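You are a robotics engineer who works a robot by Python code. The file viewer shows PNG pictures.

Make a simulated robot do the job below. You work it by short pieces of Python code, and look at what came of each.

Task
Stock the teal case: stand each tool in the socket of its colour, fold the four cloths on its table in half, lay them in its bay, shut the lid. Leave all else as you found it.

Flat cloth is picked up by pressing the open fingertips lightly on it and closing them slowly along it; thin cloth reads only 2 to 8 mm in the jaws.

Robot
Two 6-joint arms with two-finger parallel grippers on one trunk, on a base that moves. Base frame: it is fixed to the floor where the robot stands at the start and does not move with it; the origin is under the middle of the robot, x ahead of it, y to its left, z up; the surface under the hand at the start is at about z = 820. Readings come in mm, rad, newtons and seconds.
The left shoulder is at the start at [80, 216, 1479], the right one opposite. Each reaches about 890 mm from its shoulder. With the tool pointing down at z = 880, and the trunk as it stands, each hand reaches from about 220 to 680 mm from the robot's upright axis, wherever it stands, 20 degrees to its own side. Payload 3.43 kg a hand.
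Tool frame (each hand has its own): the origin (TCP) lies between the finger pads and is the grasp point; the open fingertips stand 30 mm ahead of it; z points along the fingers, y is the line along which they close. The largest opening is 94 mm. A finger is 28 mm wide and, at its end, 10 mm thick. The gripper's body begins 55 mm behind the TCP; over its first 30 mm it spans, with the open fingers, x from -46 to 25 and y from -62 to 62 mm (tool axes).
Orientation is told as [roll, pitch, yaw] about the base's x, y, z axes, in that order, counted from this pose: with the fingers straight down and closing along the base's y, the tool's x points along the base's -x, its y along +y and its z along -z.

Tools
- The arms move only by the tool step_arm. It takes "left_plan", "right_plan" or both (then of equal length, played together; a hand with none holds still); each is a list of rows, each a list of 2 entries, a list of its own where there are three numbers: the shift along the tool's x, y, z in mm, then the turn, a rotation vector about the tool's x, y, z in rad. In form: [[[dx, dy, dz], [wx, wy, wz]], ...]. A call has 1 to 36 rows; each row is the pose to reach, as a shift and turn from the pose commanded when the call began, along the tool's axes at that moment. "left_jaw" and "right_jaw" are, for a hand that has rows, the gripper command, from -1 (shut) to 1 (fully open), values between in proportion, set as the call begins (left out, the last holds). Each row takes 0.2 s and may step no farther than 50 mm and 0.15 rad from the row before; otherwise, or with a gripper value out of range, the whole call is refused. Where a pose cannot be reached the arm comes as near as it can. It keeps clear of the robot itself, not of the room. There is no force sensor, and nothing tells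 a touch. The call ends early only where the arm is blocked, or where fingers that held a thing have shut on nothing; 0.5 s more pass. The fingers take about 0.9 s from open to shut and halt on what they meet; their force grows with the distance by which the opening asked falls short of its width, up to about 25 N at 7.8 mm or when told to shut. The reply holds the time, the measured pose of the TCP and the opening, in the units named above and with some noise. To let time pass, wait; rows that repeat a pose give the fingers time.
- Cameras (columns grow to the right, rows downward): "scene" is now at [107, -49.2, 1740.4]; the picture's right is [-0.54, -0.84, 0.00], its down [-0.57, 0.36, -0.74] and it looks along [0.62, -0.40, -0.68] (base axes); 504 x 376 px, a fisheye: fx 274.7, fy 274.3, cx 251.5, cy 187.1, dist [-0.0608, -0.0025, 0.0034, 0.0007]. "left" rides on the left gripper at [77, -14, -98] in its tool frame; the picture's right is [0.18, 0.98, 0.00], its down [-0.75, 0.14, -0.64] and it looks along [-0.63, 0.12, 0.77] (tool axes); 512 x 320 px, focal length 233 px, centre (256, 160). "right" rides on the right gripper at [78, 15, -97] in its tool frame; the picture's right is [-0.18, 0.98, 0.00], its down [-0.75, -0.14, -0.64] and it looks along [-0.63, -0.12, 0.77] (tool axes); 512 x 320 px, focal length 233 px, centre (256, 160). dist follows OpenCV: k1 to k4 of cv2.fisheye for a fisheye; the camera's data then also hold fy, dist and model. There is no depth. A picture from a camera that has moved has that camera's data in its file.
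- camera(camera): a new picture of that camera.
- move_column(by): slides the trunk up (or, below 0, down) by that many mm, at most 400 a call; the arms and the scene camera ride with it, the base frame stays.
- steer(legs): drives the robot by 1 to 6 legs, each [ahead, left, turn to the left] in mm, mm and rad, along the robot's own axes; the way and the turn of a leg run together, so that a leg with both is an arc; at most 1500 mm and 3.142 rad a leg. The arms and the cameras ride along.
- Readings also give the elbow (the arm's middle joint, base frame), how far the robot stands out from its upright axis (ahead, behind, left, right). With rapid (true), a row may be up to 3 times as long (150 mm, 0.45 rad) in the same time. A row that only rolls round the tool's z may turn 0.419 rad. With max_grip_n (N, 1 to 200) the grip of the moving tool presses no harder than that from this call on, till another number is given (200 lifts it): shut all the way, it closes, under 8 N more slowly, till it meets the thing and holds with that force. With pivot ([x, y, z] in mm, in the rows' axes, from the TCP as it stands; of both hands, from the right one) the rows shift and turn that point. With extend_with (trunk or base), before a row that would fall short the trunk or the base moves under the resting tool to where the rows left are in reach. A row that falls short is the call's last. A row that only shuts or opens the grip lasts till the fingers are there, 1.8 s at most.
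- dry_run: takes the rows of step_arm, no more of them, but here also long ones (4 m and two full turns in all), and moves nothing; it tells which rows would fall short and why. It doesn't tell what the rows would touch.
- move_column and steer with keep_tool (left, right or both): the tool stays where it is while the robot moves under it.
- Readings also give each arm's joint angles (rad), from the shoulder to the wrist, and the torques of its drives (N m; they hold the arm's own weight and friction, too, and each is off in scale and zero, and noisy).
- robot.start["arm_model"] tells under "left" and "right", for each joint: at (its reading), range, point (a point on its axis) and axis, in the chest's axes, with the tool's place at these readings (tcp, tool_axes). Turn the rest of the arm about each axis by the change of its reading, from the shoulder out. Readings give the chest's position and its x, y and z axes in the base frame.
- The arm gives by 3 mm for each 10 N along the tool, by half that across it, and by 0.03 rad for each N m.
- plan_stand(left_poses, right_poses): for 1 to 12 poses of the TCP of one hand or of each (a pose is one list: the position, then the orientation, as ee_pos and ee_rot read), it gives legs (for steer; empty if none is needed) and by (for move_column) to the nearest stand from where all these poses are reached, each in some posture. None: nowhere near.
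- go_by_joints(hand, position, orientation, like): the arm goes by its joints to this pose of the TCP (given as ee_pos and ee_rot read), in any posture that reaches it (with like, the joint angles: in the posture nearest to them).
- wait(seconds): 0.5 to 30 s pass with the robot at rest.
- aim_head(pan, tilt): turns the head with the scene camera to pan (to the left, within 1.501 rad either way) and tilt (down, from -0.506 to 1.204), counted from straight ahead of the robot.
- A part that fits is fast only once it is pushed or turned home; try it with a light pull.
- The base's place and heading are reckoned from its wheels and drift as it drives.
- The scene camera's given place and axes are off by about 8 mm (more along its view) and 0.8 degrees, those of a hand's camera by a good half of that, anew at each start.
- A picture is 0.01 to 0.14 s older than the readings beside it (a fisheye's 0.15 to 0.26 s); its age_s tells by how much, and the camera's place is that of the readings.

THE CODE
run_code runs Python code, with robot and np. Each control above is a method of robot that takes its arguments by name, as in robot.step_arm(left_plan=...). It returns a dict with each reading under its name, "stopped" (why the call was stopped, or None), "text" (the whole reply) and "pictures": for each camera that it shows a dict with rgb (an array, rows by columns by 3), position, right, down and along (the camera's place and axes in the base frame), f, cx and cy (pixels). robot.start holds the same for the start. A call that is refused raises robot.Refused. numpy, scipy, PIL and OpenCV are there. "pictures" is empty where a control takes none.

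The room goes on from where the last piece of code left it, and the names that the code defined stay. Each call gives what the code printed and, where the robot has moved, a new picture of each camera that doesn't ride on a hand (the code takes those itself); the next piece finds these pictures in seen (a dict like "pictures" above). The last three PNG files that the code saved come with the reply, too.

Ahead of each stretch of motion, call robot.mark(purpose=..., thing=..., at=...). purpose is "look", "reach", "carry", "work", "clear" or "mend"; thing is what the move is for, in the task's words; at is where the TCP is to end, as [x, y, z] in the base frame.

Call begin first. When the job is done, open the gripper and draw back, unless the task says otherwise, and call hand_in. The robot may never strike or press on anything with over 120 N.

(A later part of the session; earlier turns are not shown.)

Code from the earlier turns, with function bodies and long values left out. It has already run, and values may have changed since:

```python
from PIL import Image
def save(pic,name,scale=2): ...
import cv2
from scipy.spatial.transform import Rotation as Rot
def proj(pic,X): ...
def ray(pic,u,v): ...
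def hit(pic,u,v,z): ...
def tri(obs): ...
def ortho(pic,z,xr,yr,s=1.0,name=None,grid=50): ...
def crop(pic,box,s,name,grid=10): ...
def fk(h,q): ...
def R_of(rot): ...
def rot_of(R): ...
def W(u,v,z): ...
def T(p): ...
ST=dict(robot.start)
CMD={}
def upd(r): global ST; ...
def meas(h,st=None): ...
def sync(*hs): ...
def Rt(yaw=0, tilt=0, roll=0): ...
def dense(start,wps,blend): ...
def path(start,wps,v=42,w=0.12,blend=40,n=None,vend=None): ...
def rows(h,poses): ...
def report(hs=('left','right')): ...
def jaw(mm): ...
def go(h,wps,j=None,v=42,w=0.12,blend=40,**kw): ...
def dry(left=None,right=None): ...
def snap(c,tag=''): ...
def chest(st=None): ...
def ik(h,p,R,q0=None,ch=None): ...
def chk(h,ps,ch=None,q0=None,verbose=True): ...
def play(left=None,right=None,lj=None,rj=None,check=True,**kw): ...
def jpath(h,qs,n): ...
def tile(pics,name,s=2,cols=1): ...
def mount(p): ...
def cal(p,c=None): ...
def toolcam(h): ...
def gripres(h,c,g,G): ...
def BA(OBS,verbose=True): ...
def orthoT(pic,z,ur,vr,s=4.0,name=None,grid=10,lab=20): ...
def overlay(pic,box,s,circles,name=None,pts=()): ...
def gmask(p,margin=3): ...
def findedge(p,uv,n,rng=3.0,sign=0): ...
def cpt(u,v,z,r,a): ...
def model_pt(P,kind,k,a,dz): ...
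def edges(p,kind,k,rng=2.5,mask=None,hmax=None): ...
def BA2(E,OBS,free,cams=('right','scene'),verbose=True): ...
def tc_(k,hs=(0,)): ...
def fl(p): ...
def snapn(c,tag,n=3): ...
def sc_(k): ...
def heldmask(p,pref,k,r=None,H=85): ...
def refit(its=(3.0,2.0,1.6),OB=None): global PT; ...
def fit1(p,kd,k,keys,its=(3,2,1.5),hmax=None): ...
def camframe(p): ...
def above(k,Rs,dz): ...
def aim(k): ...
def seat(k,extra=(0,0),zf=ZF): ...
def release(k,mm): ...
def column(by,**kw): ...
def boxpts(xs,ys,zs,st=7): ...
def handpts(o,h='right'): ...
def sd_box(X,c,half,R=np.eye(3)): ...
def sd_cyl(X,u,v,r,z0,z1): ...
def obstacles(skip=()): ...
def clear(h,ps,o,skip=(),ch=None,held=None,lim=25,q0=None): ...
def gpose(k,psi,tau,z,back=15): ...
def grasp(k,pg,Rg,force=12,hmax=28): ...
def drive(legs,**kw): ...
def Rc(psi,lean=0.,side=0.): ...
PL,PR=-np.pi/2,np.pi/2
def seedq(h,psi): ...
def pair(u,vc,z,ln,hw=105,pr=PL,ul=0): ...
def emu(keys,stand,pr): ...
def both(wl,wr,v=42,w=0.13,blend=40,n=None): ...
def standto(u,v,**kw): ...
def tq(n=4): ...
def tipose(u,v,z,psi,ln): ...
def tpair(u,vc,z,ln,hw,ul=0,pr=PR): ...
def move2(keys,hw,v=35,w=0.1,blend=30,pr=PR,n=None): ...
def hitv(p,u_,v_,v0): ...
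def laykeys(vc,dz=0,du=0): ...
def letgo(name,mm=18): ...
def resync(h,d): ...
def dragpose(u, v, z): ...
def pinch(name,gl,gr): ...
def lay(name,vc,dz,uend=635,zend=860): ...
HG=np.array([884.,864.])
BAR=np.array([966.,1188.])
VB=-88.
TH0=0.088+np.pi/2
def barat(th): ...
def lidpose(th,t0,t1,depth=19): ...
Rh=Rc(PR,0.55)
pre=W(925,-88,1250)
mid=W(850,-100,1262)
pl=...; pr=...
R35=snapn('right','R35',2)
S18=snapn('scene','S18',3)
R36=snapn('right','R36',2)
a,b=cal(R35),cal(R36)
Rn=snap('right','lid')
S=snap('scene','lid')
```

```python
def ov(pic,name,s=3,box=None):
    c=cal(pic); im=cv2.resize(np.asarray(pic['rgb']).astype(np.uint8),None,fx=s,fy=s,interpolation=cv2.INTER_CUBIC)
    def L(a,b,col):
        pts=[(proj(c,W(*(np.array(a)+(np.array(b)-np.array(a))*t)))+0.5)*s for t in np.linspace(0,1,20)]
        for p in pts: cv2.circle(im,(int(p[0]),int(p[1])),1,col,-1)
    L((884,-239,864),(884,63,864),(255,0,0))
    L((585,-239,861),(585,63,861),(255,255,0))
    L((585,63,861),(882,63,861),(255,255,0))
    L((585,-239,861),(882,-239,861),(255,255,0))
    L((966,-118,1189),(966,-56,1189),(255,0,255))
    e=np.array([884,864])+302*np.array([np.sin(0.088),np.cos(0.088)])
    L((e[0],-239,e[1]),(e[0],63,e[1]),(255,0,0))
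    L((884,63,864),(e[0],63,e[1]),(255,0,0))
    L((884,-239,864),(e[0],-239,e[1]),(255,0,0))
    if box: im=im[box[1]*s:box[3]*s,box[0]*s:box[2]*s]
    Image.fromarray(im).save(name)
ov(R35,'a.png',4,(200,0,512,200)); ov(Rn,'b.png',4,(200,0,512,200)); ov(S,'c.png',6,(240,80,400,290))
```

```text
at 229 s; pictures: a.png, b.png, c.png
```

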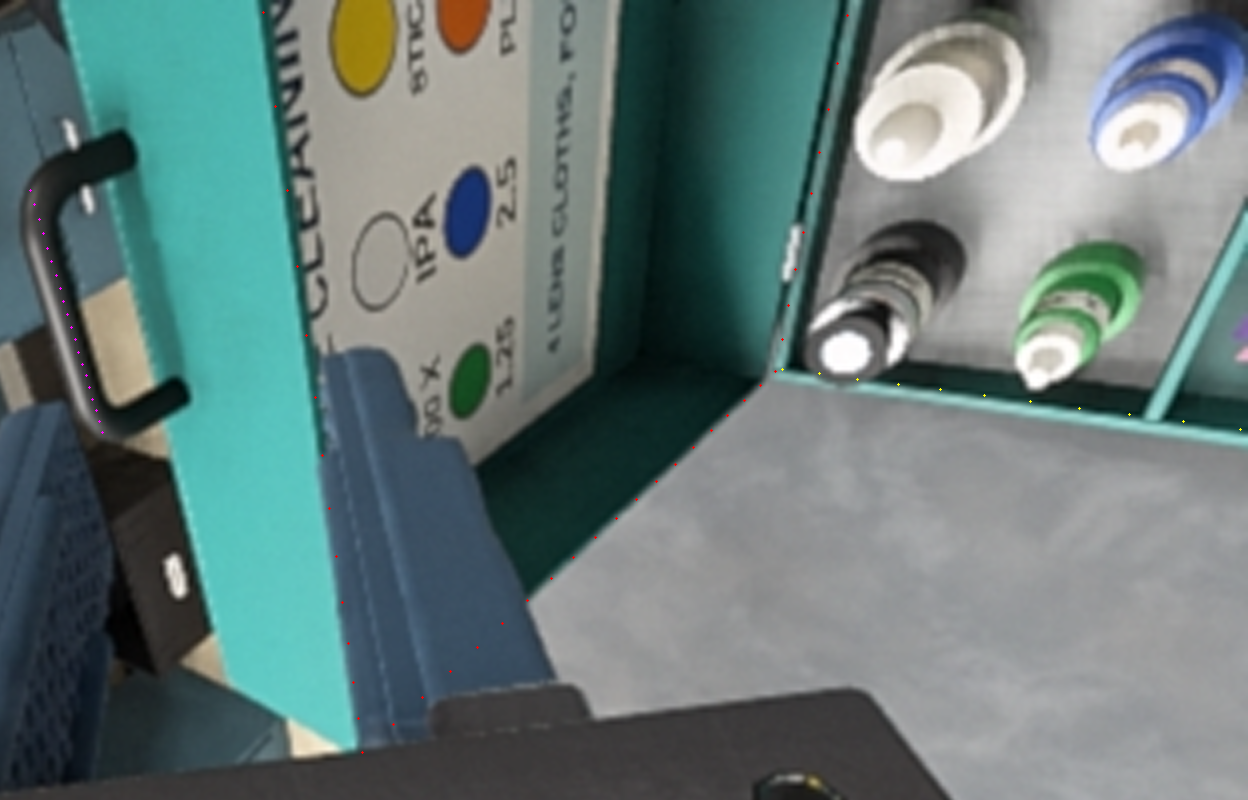

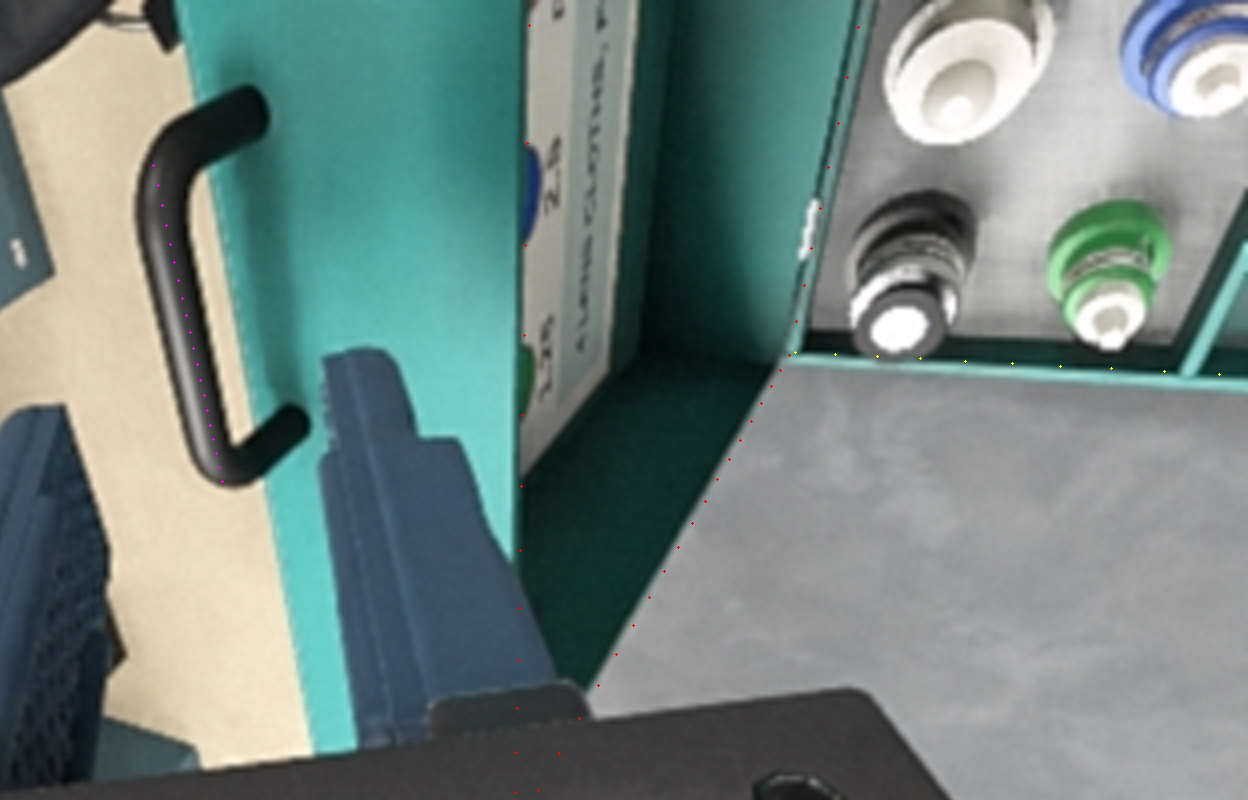

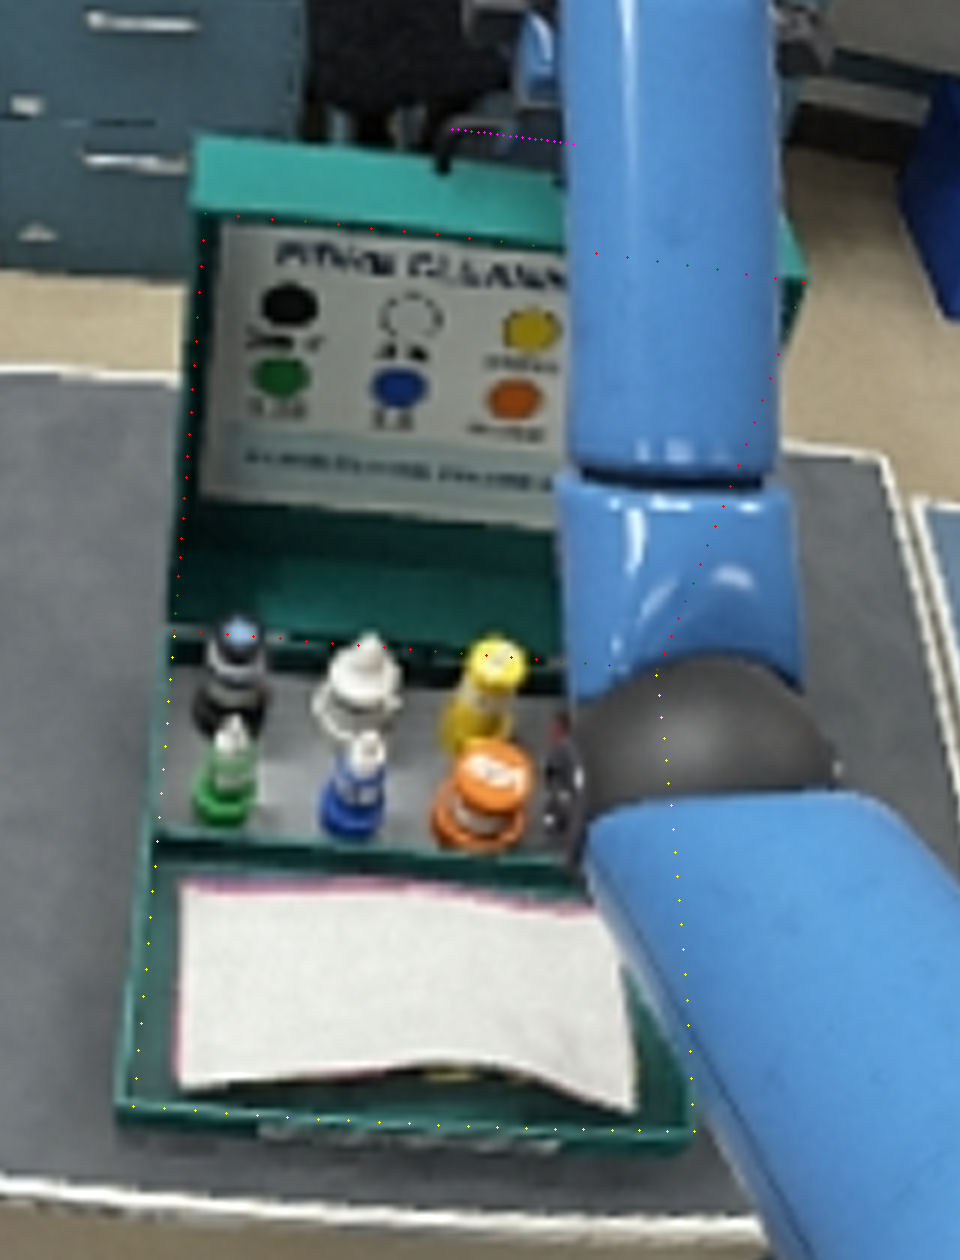

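```python
a,b=cal(R35),cal(Rn)
f=lambda x,y:(200+x/4-0.5,y/4-0.5)
for n,p,q in [('hinge',(793,253),(809,228)),('rear-left',(772,378),(783,364)),('divider',(1155,421),(1188,380)),('lidcornerBack',(228,684),None)]:
    if q is None: continue
    X,e=tri([(a,*f(*p)),(b,*f(*q))]); print(n,np.round(T(X),1),e)
    for z in (858,861,864):
        print('   ',z,np.round(T(hit(a,*f(*p),z)),1),np.round(T(hit(b,*f(*q),z)),1))
# lid's free edge (line along v): intersect in u-z
def uz(pic,x,y):
    d=ray(pic,*f(x,y)); o=T(pic['position']); dd=T(pic['position']+d)-o
    return o[[0,2]],dd[[0,2]]
for n,p,q in [('free edge',(290,200),(523,200)),('back edge',(140,330),(222,220))]:
    o1,d1=uz(a,*p);o2,d2=uz(b,*q); t=np.linalg.solve(np.c_[d1,-d2],o2-o1); print(n,np.round(o1+t[0]*d1,1))
print(T(hit(cal(S),240+400/6,80+1118/6,861)))
```

```text
hinge [886.6   7.8 863.4] [array([ 0.1, -0.3]), array([-0. ,  0.3])]
    858 [887.9  10.4 858. ] [887.    9.2 858. ]
    861 [887.2   9.3 861. ] [886.8   8.1 861. ]
    864 [886.4   8.1 864. ] [886.6   7.1 864. ]
rear-left [886.2  69.6 858.6] [array([-0. ,  0.2]), array([ 0. , -0.2])]
    858 [886.4  69.6 858. ] [886.2  70.3 858. ]
    861 [885.7  68.1 861. ] [886.1  68.9 861. ]
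    864 [884.9  66.6 864. ] [885.9  67.4 864. ]
divider [748.9  66.1 858.9] [array([-0.1,  0.5]), array([ 0.1, -0.5])]
    858 [749.   65.7 858. ] [748.5  67.4 858. ]
    861 [749.1  64.2 861. ] [749.2  66.  861. ]
    864 [749.3  62.7 864. ] [750.   64.6 864. ]
free edge [ 897.7 1200.8]
back edge [ 937.5 1202.2]
[586.5 -76.8 861. ]
at 229 s; pictures: none, as the robot has not moved
```

```python
def uz(pic,x,y):
    d=ray(pic,*f(x,y)); o=T(pic['position']); dd=(T(pic['position']+1000*d)-o)/1000
    return o[[0,2]],dd[[0,2]]
for n,p,q in [('free edge',(287,200),(524,200)),('back edge',(140,330),(222,220))]:
    o1,d1=uz(a,*p);o2,d2=uz(b,*q); t=np.linalg.solve(np.c_[d1,-d2],o2-o1); E=o1+t[0]*d1; print(n,np.round(E,1), 'r',np.linalg.norm(E-[886.5,863]), 'ang',np.arctan2(E[0]-886.5,E[1]-863))
print(report())
```

```text
free edge [ 911.1 1164.6] r 302.5855994870959 ang 0.08124457038442855
back edge [ 973.  1161.9] r 311.1067655984536 ang 0.28160360606749035
left uvz [609.4 291.1 989.8] err [-0.6  1.1 -0.2] rerr [-0.004 -0.003 -0.002] open 18.1 q [0.047, -0.248, 0.0, 2.302, 0.031, -1.602, -1.627] elb [ 221.3  273.6 1059. ]
right uvz [ 924.3  -86.9 1250.9] err [-0.7  1.1  0.9] rerr [ 0.003  0.003 -0.001] open 36.2 q [-0.112, 0.873, 0.0, 1.536, -0.066, -1.864, -1.482] elb [ 579.4 -116.9 1215. ]
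t 229.3 stopped None chest [ 197.5   60.1 1419.5]
None
at 229 s; pictures: none, as the robot has not moved
```

```python
HG=np.array([886.5,863.]); BAR=np.array([966.,1189.]); VB=-87.5; TH0=np.pi/2+0.085
off=np.array([0.7,-1.1,-0.9])
def lp(th,depth=17):
    p,R=lidpose(th,0.55,1.2,depth); t=T(p); return p,R
print(np.round(barat(0),1))
g=lp(TH0)
rows=path(CMD['right'],[g],v=22)
arc=[lp(th) for th in np.linspace(TH0,0,22)[1:]]
print(len(rows),dry(None,rows+arc)[:600])
```

```text
[554.9 914.5]
Traceback (most recent call last):
  File "code91", line 9, in <module>
    print(len(rows),dry(None,rows+arc)[:600])
                    ~~~^^^^^^^^^^^^^^^
  File "code7", line 74, in dry
    if ps: a[h+'_plan']=rows(h,list(ps)+[ps[-1]]*(n-len(ps)))
                        ~~~~^^^^^^^^^^^^^^^^^^^^^^^^^^^^^^^^^
TypeError: 'list' object is not callable
at 229 s; pictures: none, as the robot has not moved
```

```python
def rows(h,poses):
    p0,Rc_=CMD[h]
    return [[[float(x) for x in Rc_.T@(p-p0)],[float(x) for x in Rot.from_matrix(Rc_.T@R).as_rotvec()]] for p,R in poses]
appr=path(CMD['right'],[lp(TH0)],v=22)
arc=[lp(th) for th in np.linspace(TH0,0,22)[1:]]
print(len(appr),dry(None,appr+arc)[:800])
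print([np.round(T(p),0) for p,_ in appr+arc[::5]])
```

```text
4 every row is in reach
[array([ 931.,  -88., 1242.]), array([ 942.,  -88., 1226.]), array([ 952.,  -88., 1210.]), array([ 957.,  -88., 1204.]), array([ 931.,  -88., 1208.]), array([ 797.,  -88., 1202.]), array([ 676.,  -88., 1145.]), array([ 586.,  -88., 1046.]), array([539., -88., 921.])]
at 229 s; pictures: scene
```

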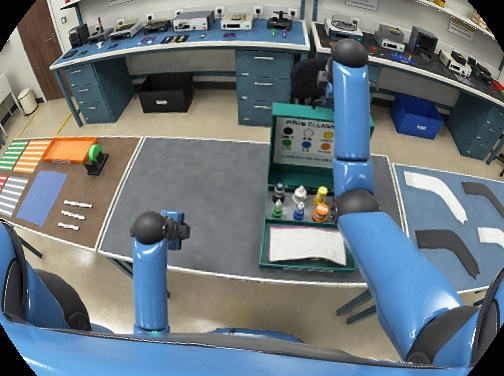

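```python
robot.mark(purpose="reach",thing="lid",at=fl(lp(TH0)[0]))
play(right=appr,rj=23)
t0=tq()[1]
Ra=snap('right','lidgrasp')
c=cal(Ra); print(proj(c,W(966,-118,1189)),proj(c,W(966,-57,1189)))
Image.fromarray(cv2.resize(np.asarray(Ra['rgb']).astype(np.uint8),None,fx=2,fy=2,interpolation=cv2.INTER_CUBIC)).save('r.png')
print(t0)
```

```text
right uvz [ 956.9  -86.  1203.6] err [-0.2  1.5  0.1] rerr [ 0.002 -0.004 -0.001] open 24.3 q [-0.105, 0.862, 0.0, 1.37, -0.061, -1.682, -1.473] elb [ 577.9 -118.5 1212. ]
t 230.6 stopped None chest [ 197.6   60.2 1419.5]
[237.456  67.722] [259.683 161.821]
[-0.42 22.97  0.31  7.38 -0.03  0.83  0.11]
at 231 s; pictures: scene, r.png
```

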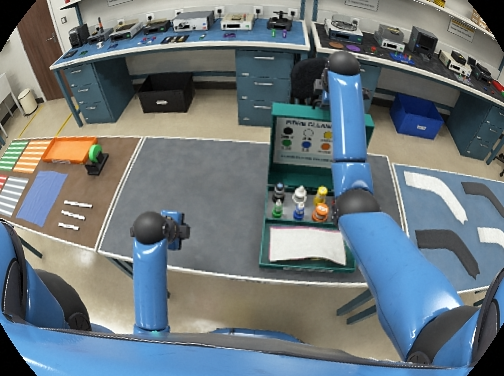

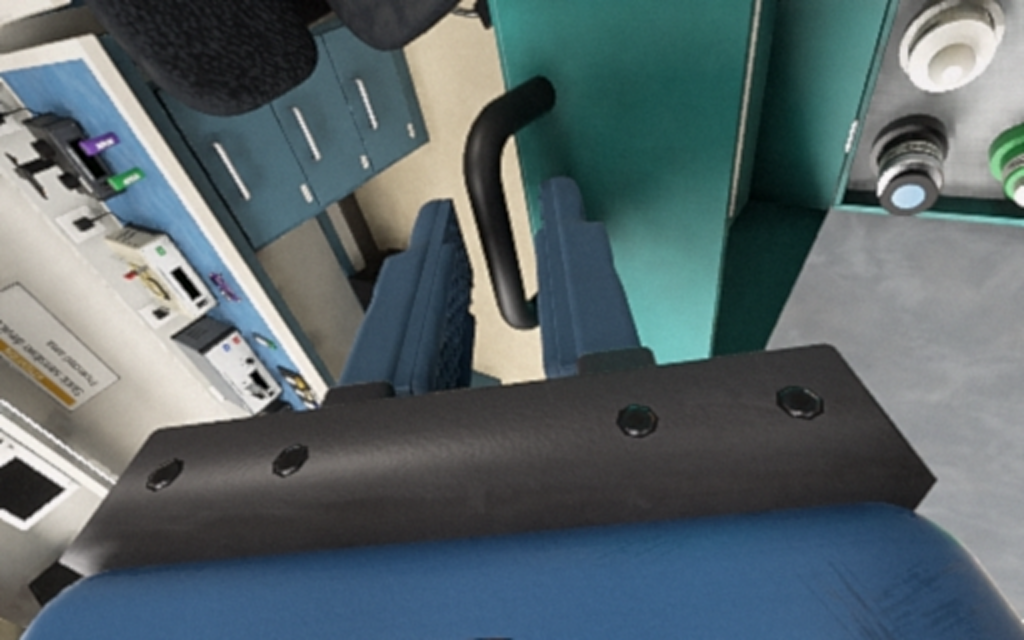

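```python
play(right=[CMD['right']],rj=0,max_grip_n=20)
print(tq()[1])
assert 4<ST['right_opening']<12
robot.mark(purpose="work",thing="lid",at=fl(lp(0)[0]))
ths=TH0-np.cumsum([0.03,0.06,0.08,0.08,0.06])
play(right=[lp(t) for t in ths]); THN=ths[-1]
print(tq()[1],THN)
Ra=snap('right','lid1')
Image.fromarray(cv2.resize(np.asarray(Ra['rgb']).astype(np.uint8),None,fx=2,fy=2,interpolation=cv2.INTER_CUBIC)).save('r.png')
S=snap('scene','lid1'); ov(S,'c.png',5,(240,80,400,290))
```

```text
right uvz [ 957.   -86.  1204.4] err [-0.1  1.5  0.9] rerr [ 0.009 -0.001 -0.008] open 9.7 q [-0.105, 0.867, 0.0, 1.365, -0.059, -1.686, -1.464] elb [ 579.1 -119.1 1214. ]
t 231.9 stopped None chest [ 197.5   60.  1419.5]
[-0.39 22.04  0.14  6.97 -0.09  0.76 -0.33]
right uvz [ 851.4  -85.6 1212.3] err [-0.8  1.9  1.3] rerr [ 0.007 -0.008 -0.005] open 9.7 q [-0.138, 0.583, 0.0, 1.927, -0.094, -1.838, -1.468] elb [ 508. -120. 1138.]
t 233.6 stopped None chest [ 197.5   60.6 1419.6]
[ 0.7  16.46  0.03  4.45  0.01  0.11 -0.37] 1.3457963267948965
at 234 s; pictures: scene, r.png, c.png
```

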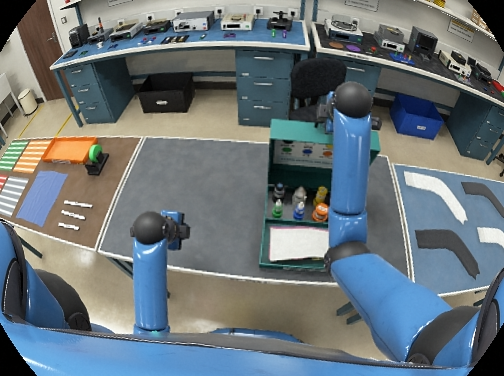

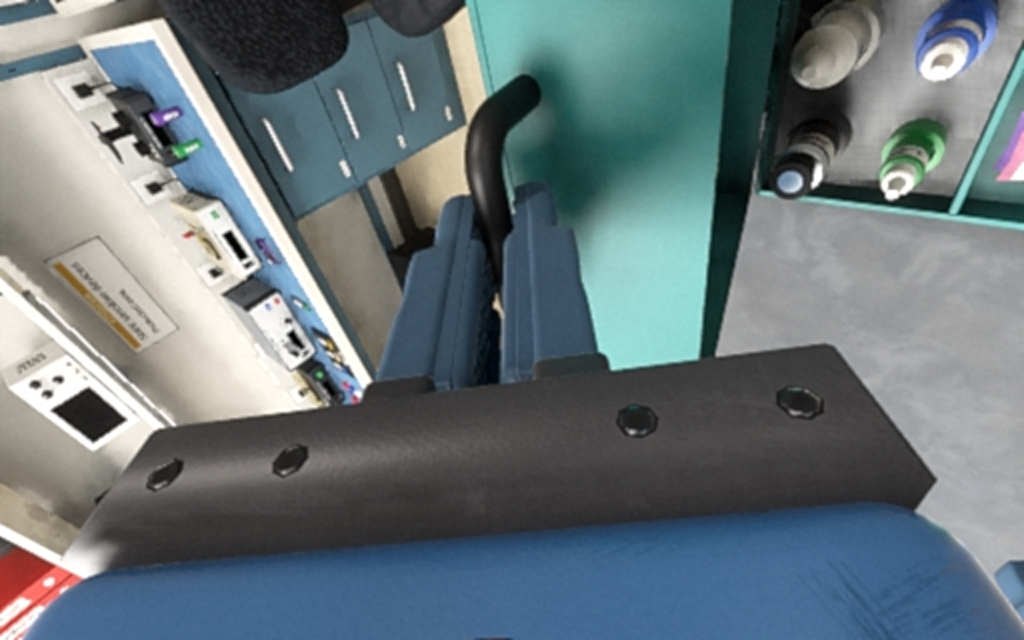

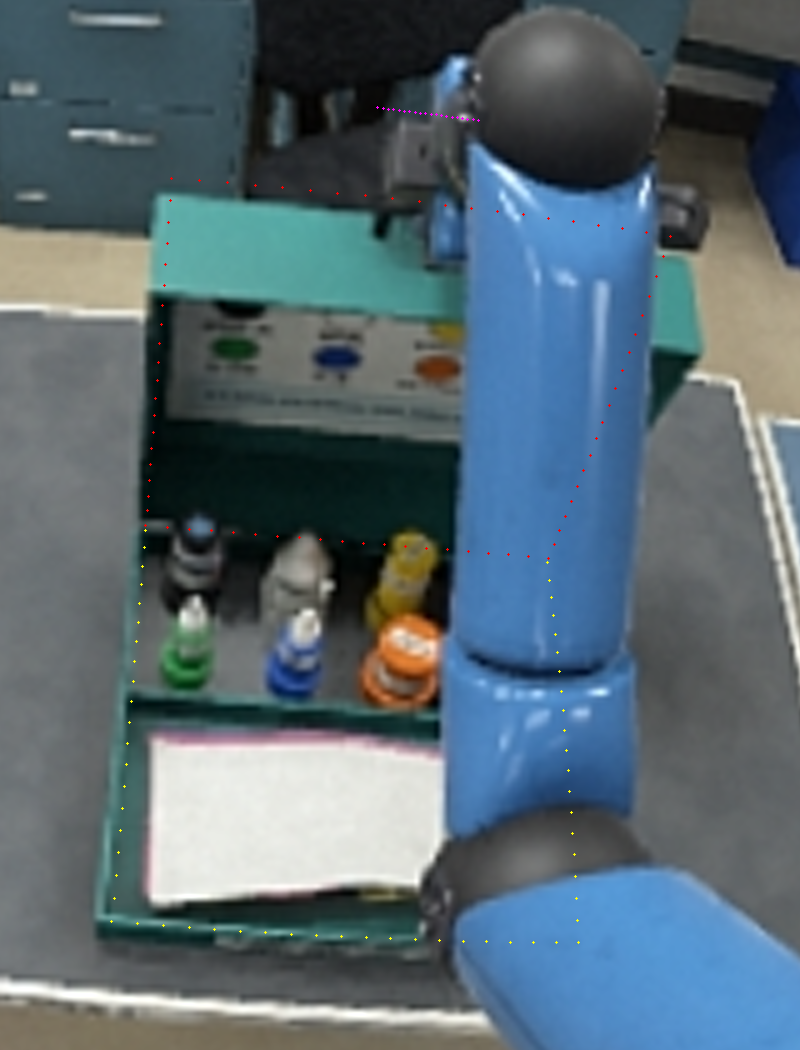

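```python
wt=np.array([0.5]+[1]*12+[0.8,0.55,0.3]); ths=THN-(THN-0.07)*np.cumsum(wt)/wt.sum()
print(np.round(np.diff(ths),3))
play(right=[lp(t) for t in ths]); THN=ths[-1]
print(tq()[1],THN)
Ra=snap('right','lid2')
Image.fromarray(cv2.resize(np.asarray(Ra['rgb']).astype(np.uint8),None,fx=2,fy=2,interpolation=cv2.INTER_CUBIC)).save('r.png')
S=snap('scene','lid2'); ov(S,'c.png',5,(220,140,420,340))
La=snap('left','lid2'); Image.fromarray(cv2.resize(np.asarray(La['rgb']).astype(np.uint8),None,fx=2,fy=2,interpolation=cv2.INTER_CUBIC)).save('l.png')
```

```text
[-0.09  -0.09  -0.09  -0.09  -0.09  -0.09  -0.09  -0.09  -0.09  -0.09  -0.09  -0.09  -0.072 -0.05  -0.027]
right uvz [543.1 -84.9 945.8] err [-0.6  2.6  1.6] rerr [-0.003 -0.002  0.008] open 9.7 q [-0.726, -0.702, 0.0, 2.089, -1.178, -0.731, -0.173] elb [ 128.7 -293.5 1119. ]
t 237.1 stopped None chest [ 197.1   61.2 1419.5]
[ 1.49 -3.39  0.03  7.13 -0.53 -0.85  0.04] 0.06999999999999984
at 237 s; pictures: scene, r.png, c.png, l.png
```

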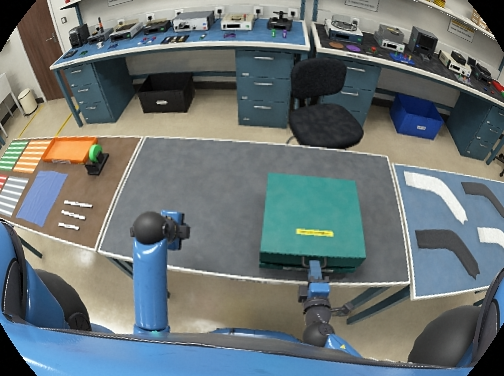

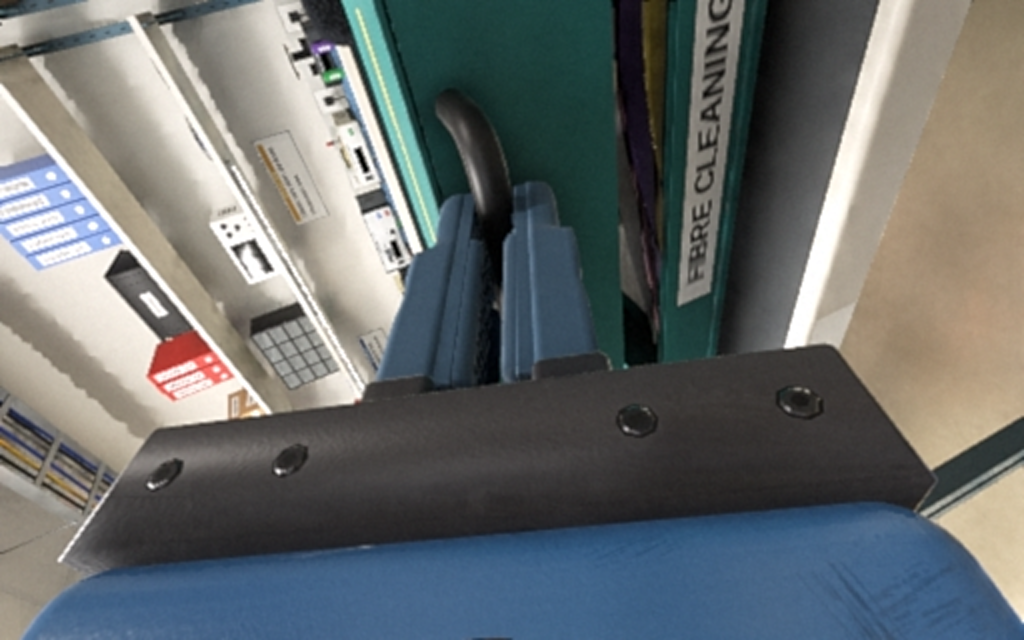

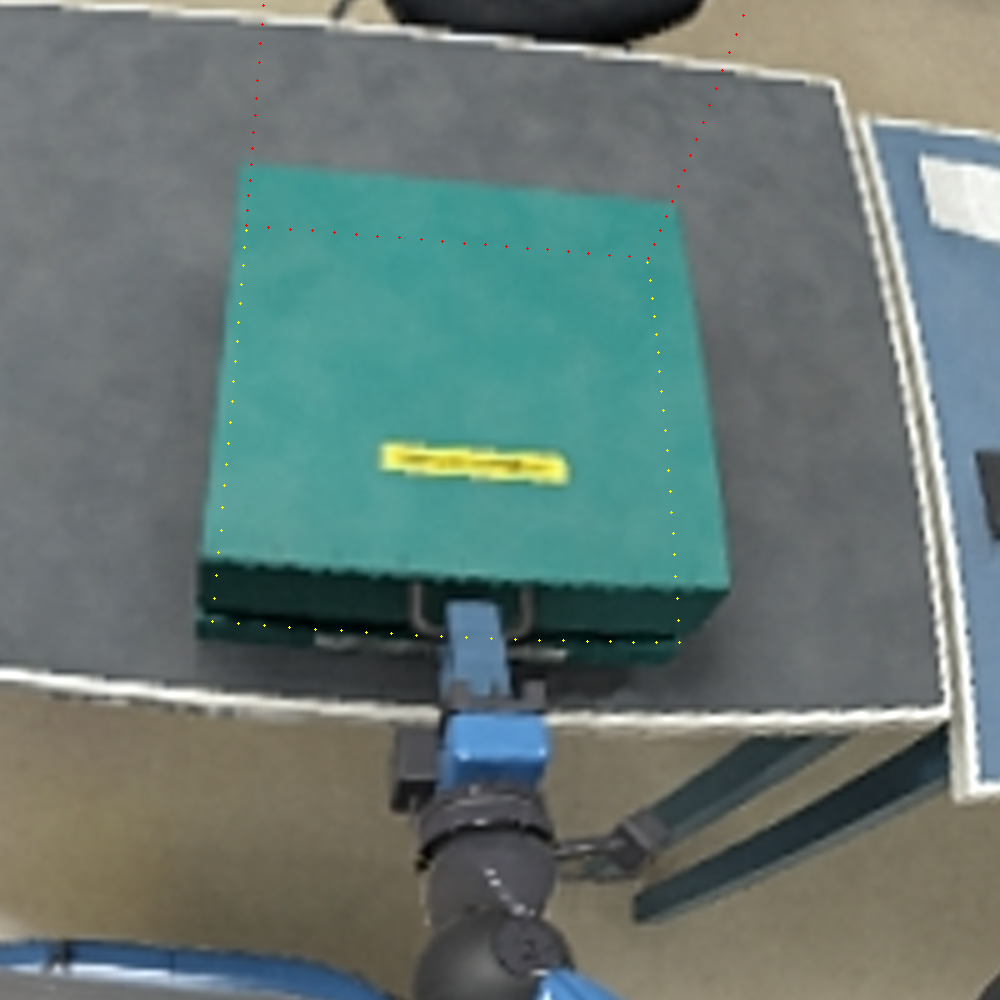

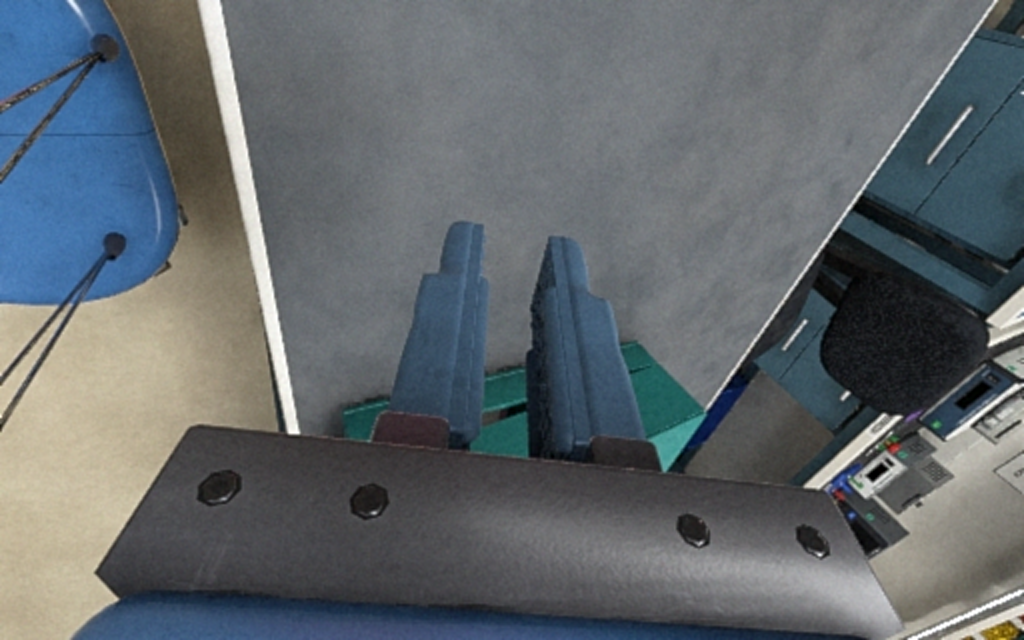

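```python
def hitu(pic,x,y,u):
    d=ray(pic,x,y); o=T(pic['position']); dd=(T(pic['position']+1000*d)-o)/1000
    return np.round(o+dd*(u-o[0])/dd[0],1)
c=cal(Ra)
print(hitu(c,616/2,150/2,585),hitu(c,673/2,150/2,584),hitu(c,745/2,150/2,584))
play(right=[lp(t) for t in (0.045,0.02,0.003,-0.008)])
print(tq()[1])
Ra=snap('right','lid3')
Image.fromarray(cv2.resize(np.asarray(Ra['rgb']).astype(np.uint8),None,fx=2,fy=2,interpolation=cv2.INTER_CUBIC)).save('r.png')
crop(Ra,(270,0,420,190),6,'c.png')
La=snap('left','lid3'); crop(La,(160,160,370,240),6,'l.png')
```

```text
[585.  -88.7 885. ] [584.  -81.8 862.1] [584.  -71.2 828.3]
right uvz [538.5 -85.  922.5] err [-0.1  2.5  4.5] rerr [-0.006 -0.008  0.009] open 9.7 q [-0.775, -0.686, 0.0, 1.983, -1.337, -0.745, 0.019] elb [ 138.6 -297.3 1116. ]
t 238.2 stopped None chest [ 196.5   61.2 1419.6]
[ 1.41 -6.11  0.04  3.01  0.77 -0.65  0.04]
at 238 s; pictures: scene, r.png, c.png, l.png
```

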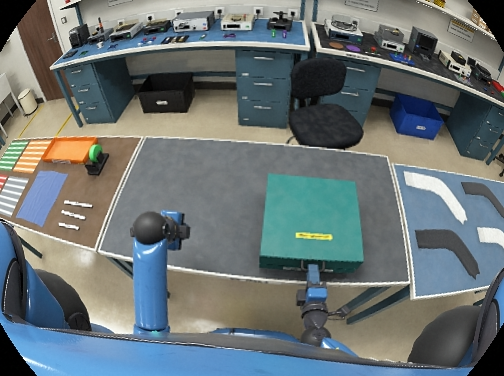

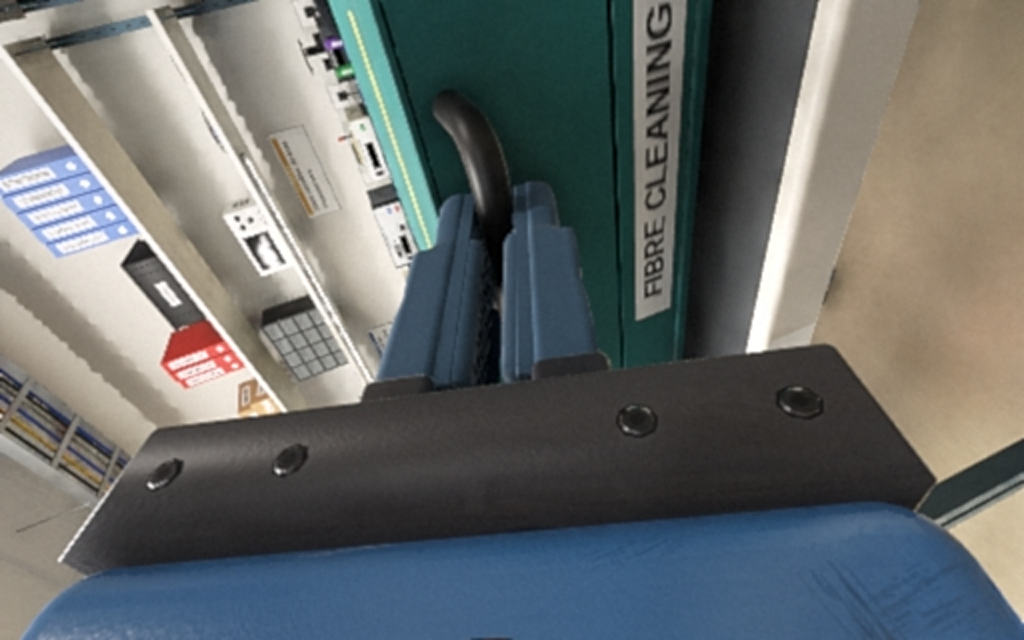

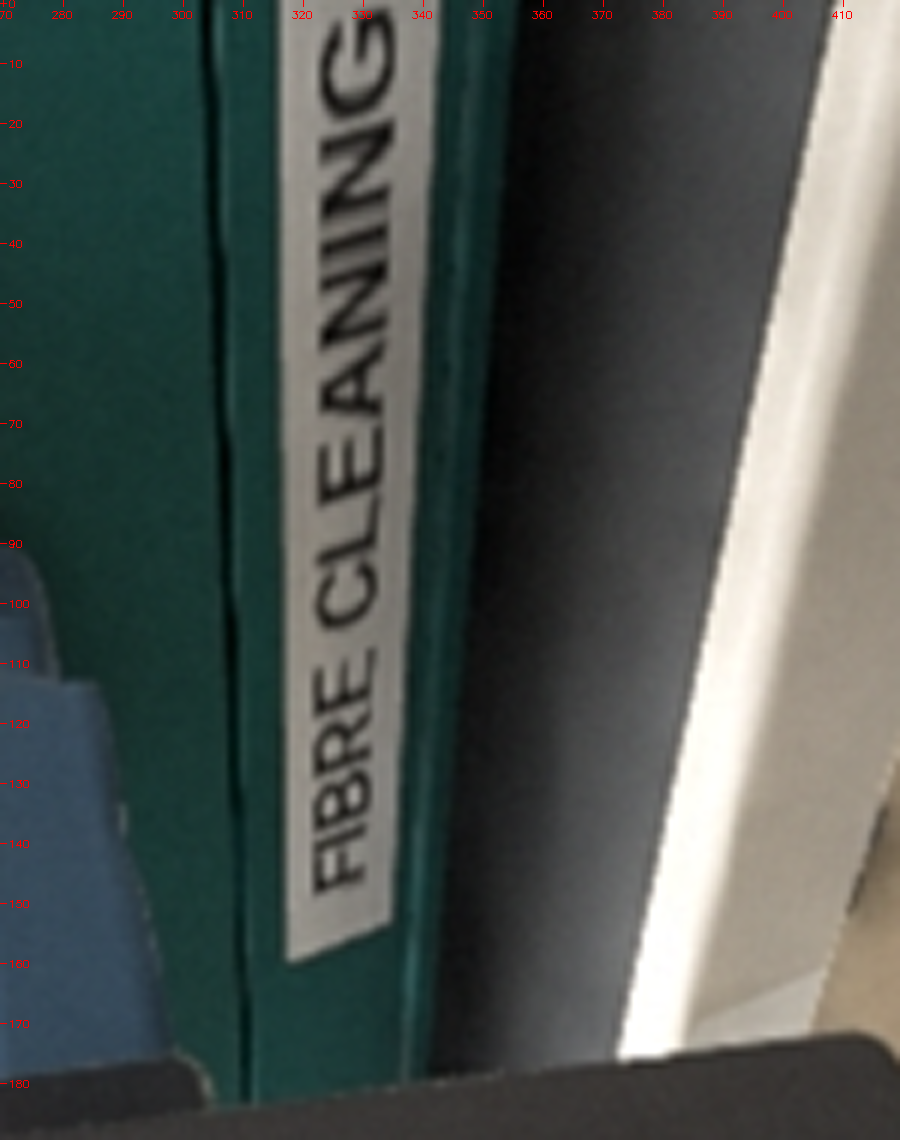

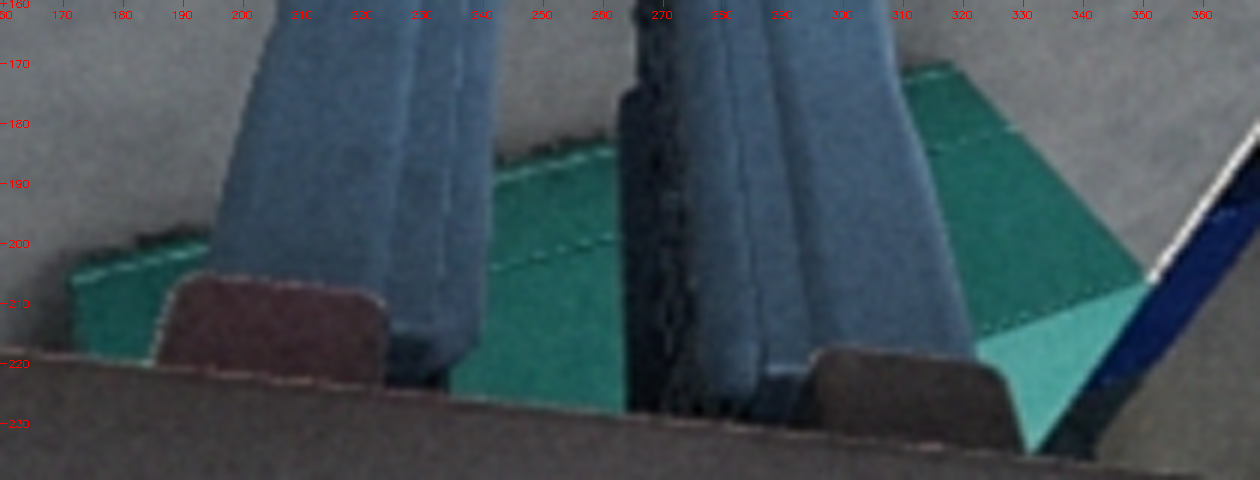

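```python
p0,R0_=lp(0.003)
z_=R0_[:,2]
p1=p0-45*z_
pe=W(490,-110,1010)
ret=path((p0,R0_),[(p1,R0_),(pe,Rc(PR,1.0))],v=35,blend=20)
print(len(ret),dry(None,[(p0,R0_)]+ret)[:600])
print([np.round(T(p)) for p,_ in ret])
```

```text
5 every row is in reach
[array([524., -88., 928.]), array([500., -89., 943.]), array([494., -97., 970.]), array([ 491., -106.,  998.]), array([ 490., -110., 1010.])]
at 238 s; pictures: scene
```

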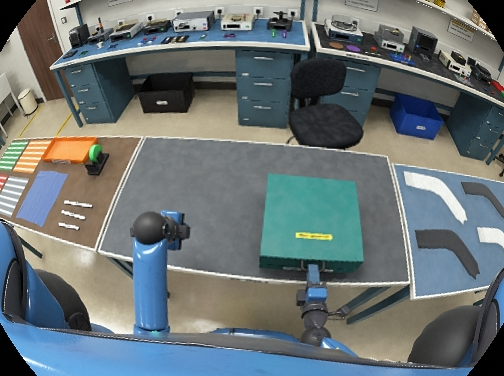

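```python
robot.mark(purpose="clear",thing="lid",at=fl(pe))
play(left=[CMD['left']],right=[(p0,R0_)],lj=94,rj=94)
assert ST['right_opening']>30
play(right=ret)
Ra=snap('right','end'); Image.fromarray(cv2.resize(np.asarray(Ra['rgb']).astype(np.uint8),None,fx=2,fy=2,interpolation=cv2.INTER_CUBIC)).save('r.png')
S=snap('scene','end'); Image.fromarray(cv2.resize(np.asarray(S['rgb']).astype(np.uint8),None,fx=2.5,fy=2.5,interpolation=cv2.INTER_CUBIC)).save('s.png')
st=robot.start['pictures']['scene']; Image.fromarray(cv2.resize(np.asarray(st['rgb']).astype(np.uint8),None,fx=2.5,fy=2.5,interpolation=cv2.INTER_CUBIC)).save('s0.png')
```

```text
left uvz [609.4 291.1 989.9] err [-0.6  1.1 -0.1] rerr [-0.004  0.005 -0.002] open 94.0 q [0.049, -0.243, 0.0, 2.3, 0.033, -1.611, -1.627] elb [ 223.6  273.4 1059. ]
right uvz [539.1 -86.9 922. ] err [-0.1  0.6  0.3] rerr [-0.001 -0.004  0.006] open 94.0 q [-0.763, -0.688, 0.0, 1.99, -1.314, -0.737, -0.002] elb [ 137.  -295.8 1116. ]
t 239.5 stopped None chest [ 197.5   60.1 1419.5]
right uvz [ 489.7 -109.  1010.6] err [-0.3  1.   0.6] rerr [ 0.001 -0.003  0.001] open 94.0 q [-0.876, -0.892, 0.0, 2.447, -0.89, -0.998, -0.394] elb [ 117.6 -355.3 1164. ]
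t 241.2 stopped None chest [ 197.5   60.1 1419.5]
at 241 s; pictures: scene, r.png, s.png, s0.png
```

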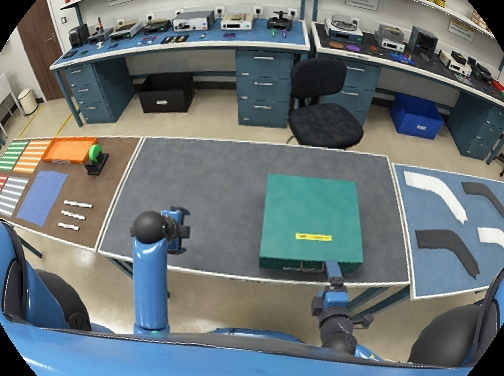

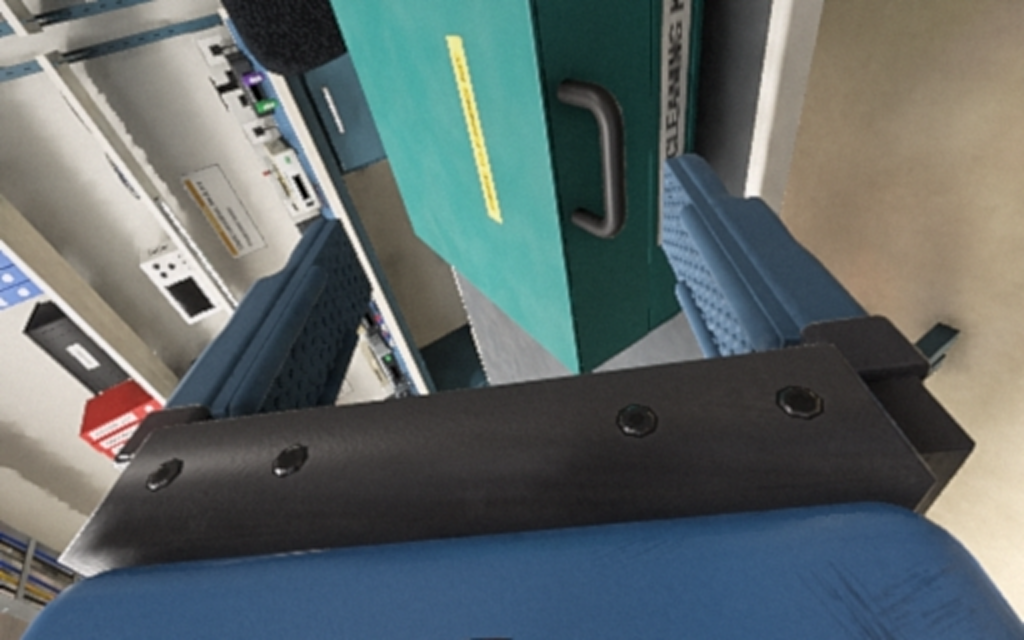

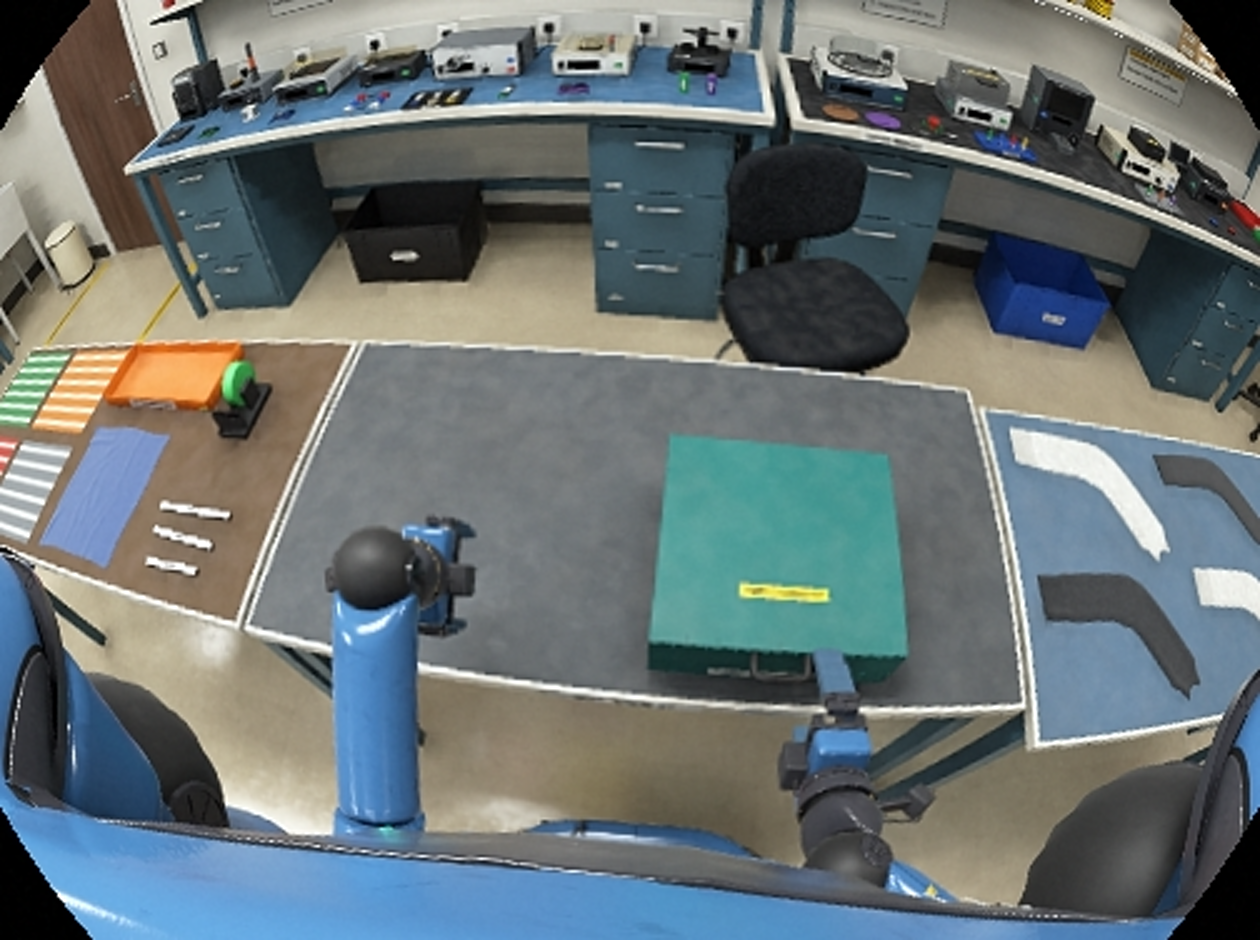

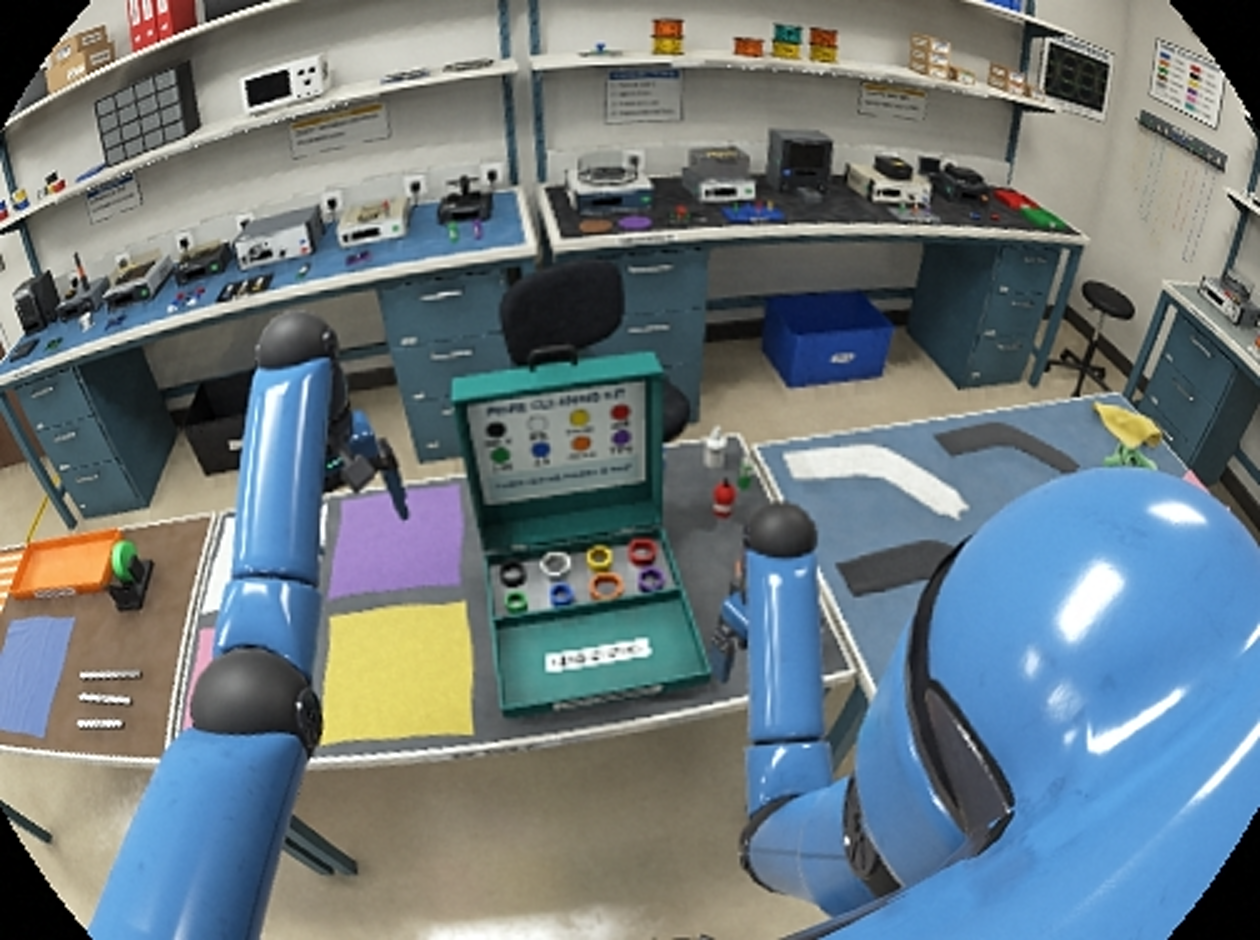

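Request:
hand_in()

```text
Handed in.
```

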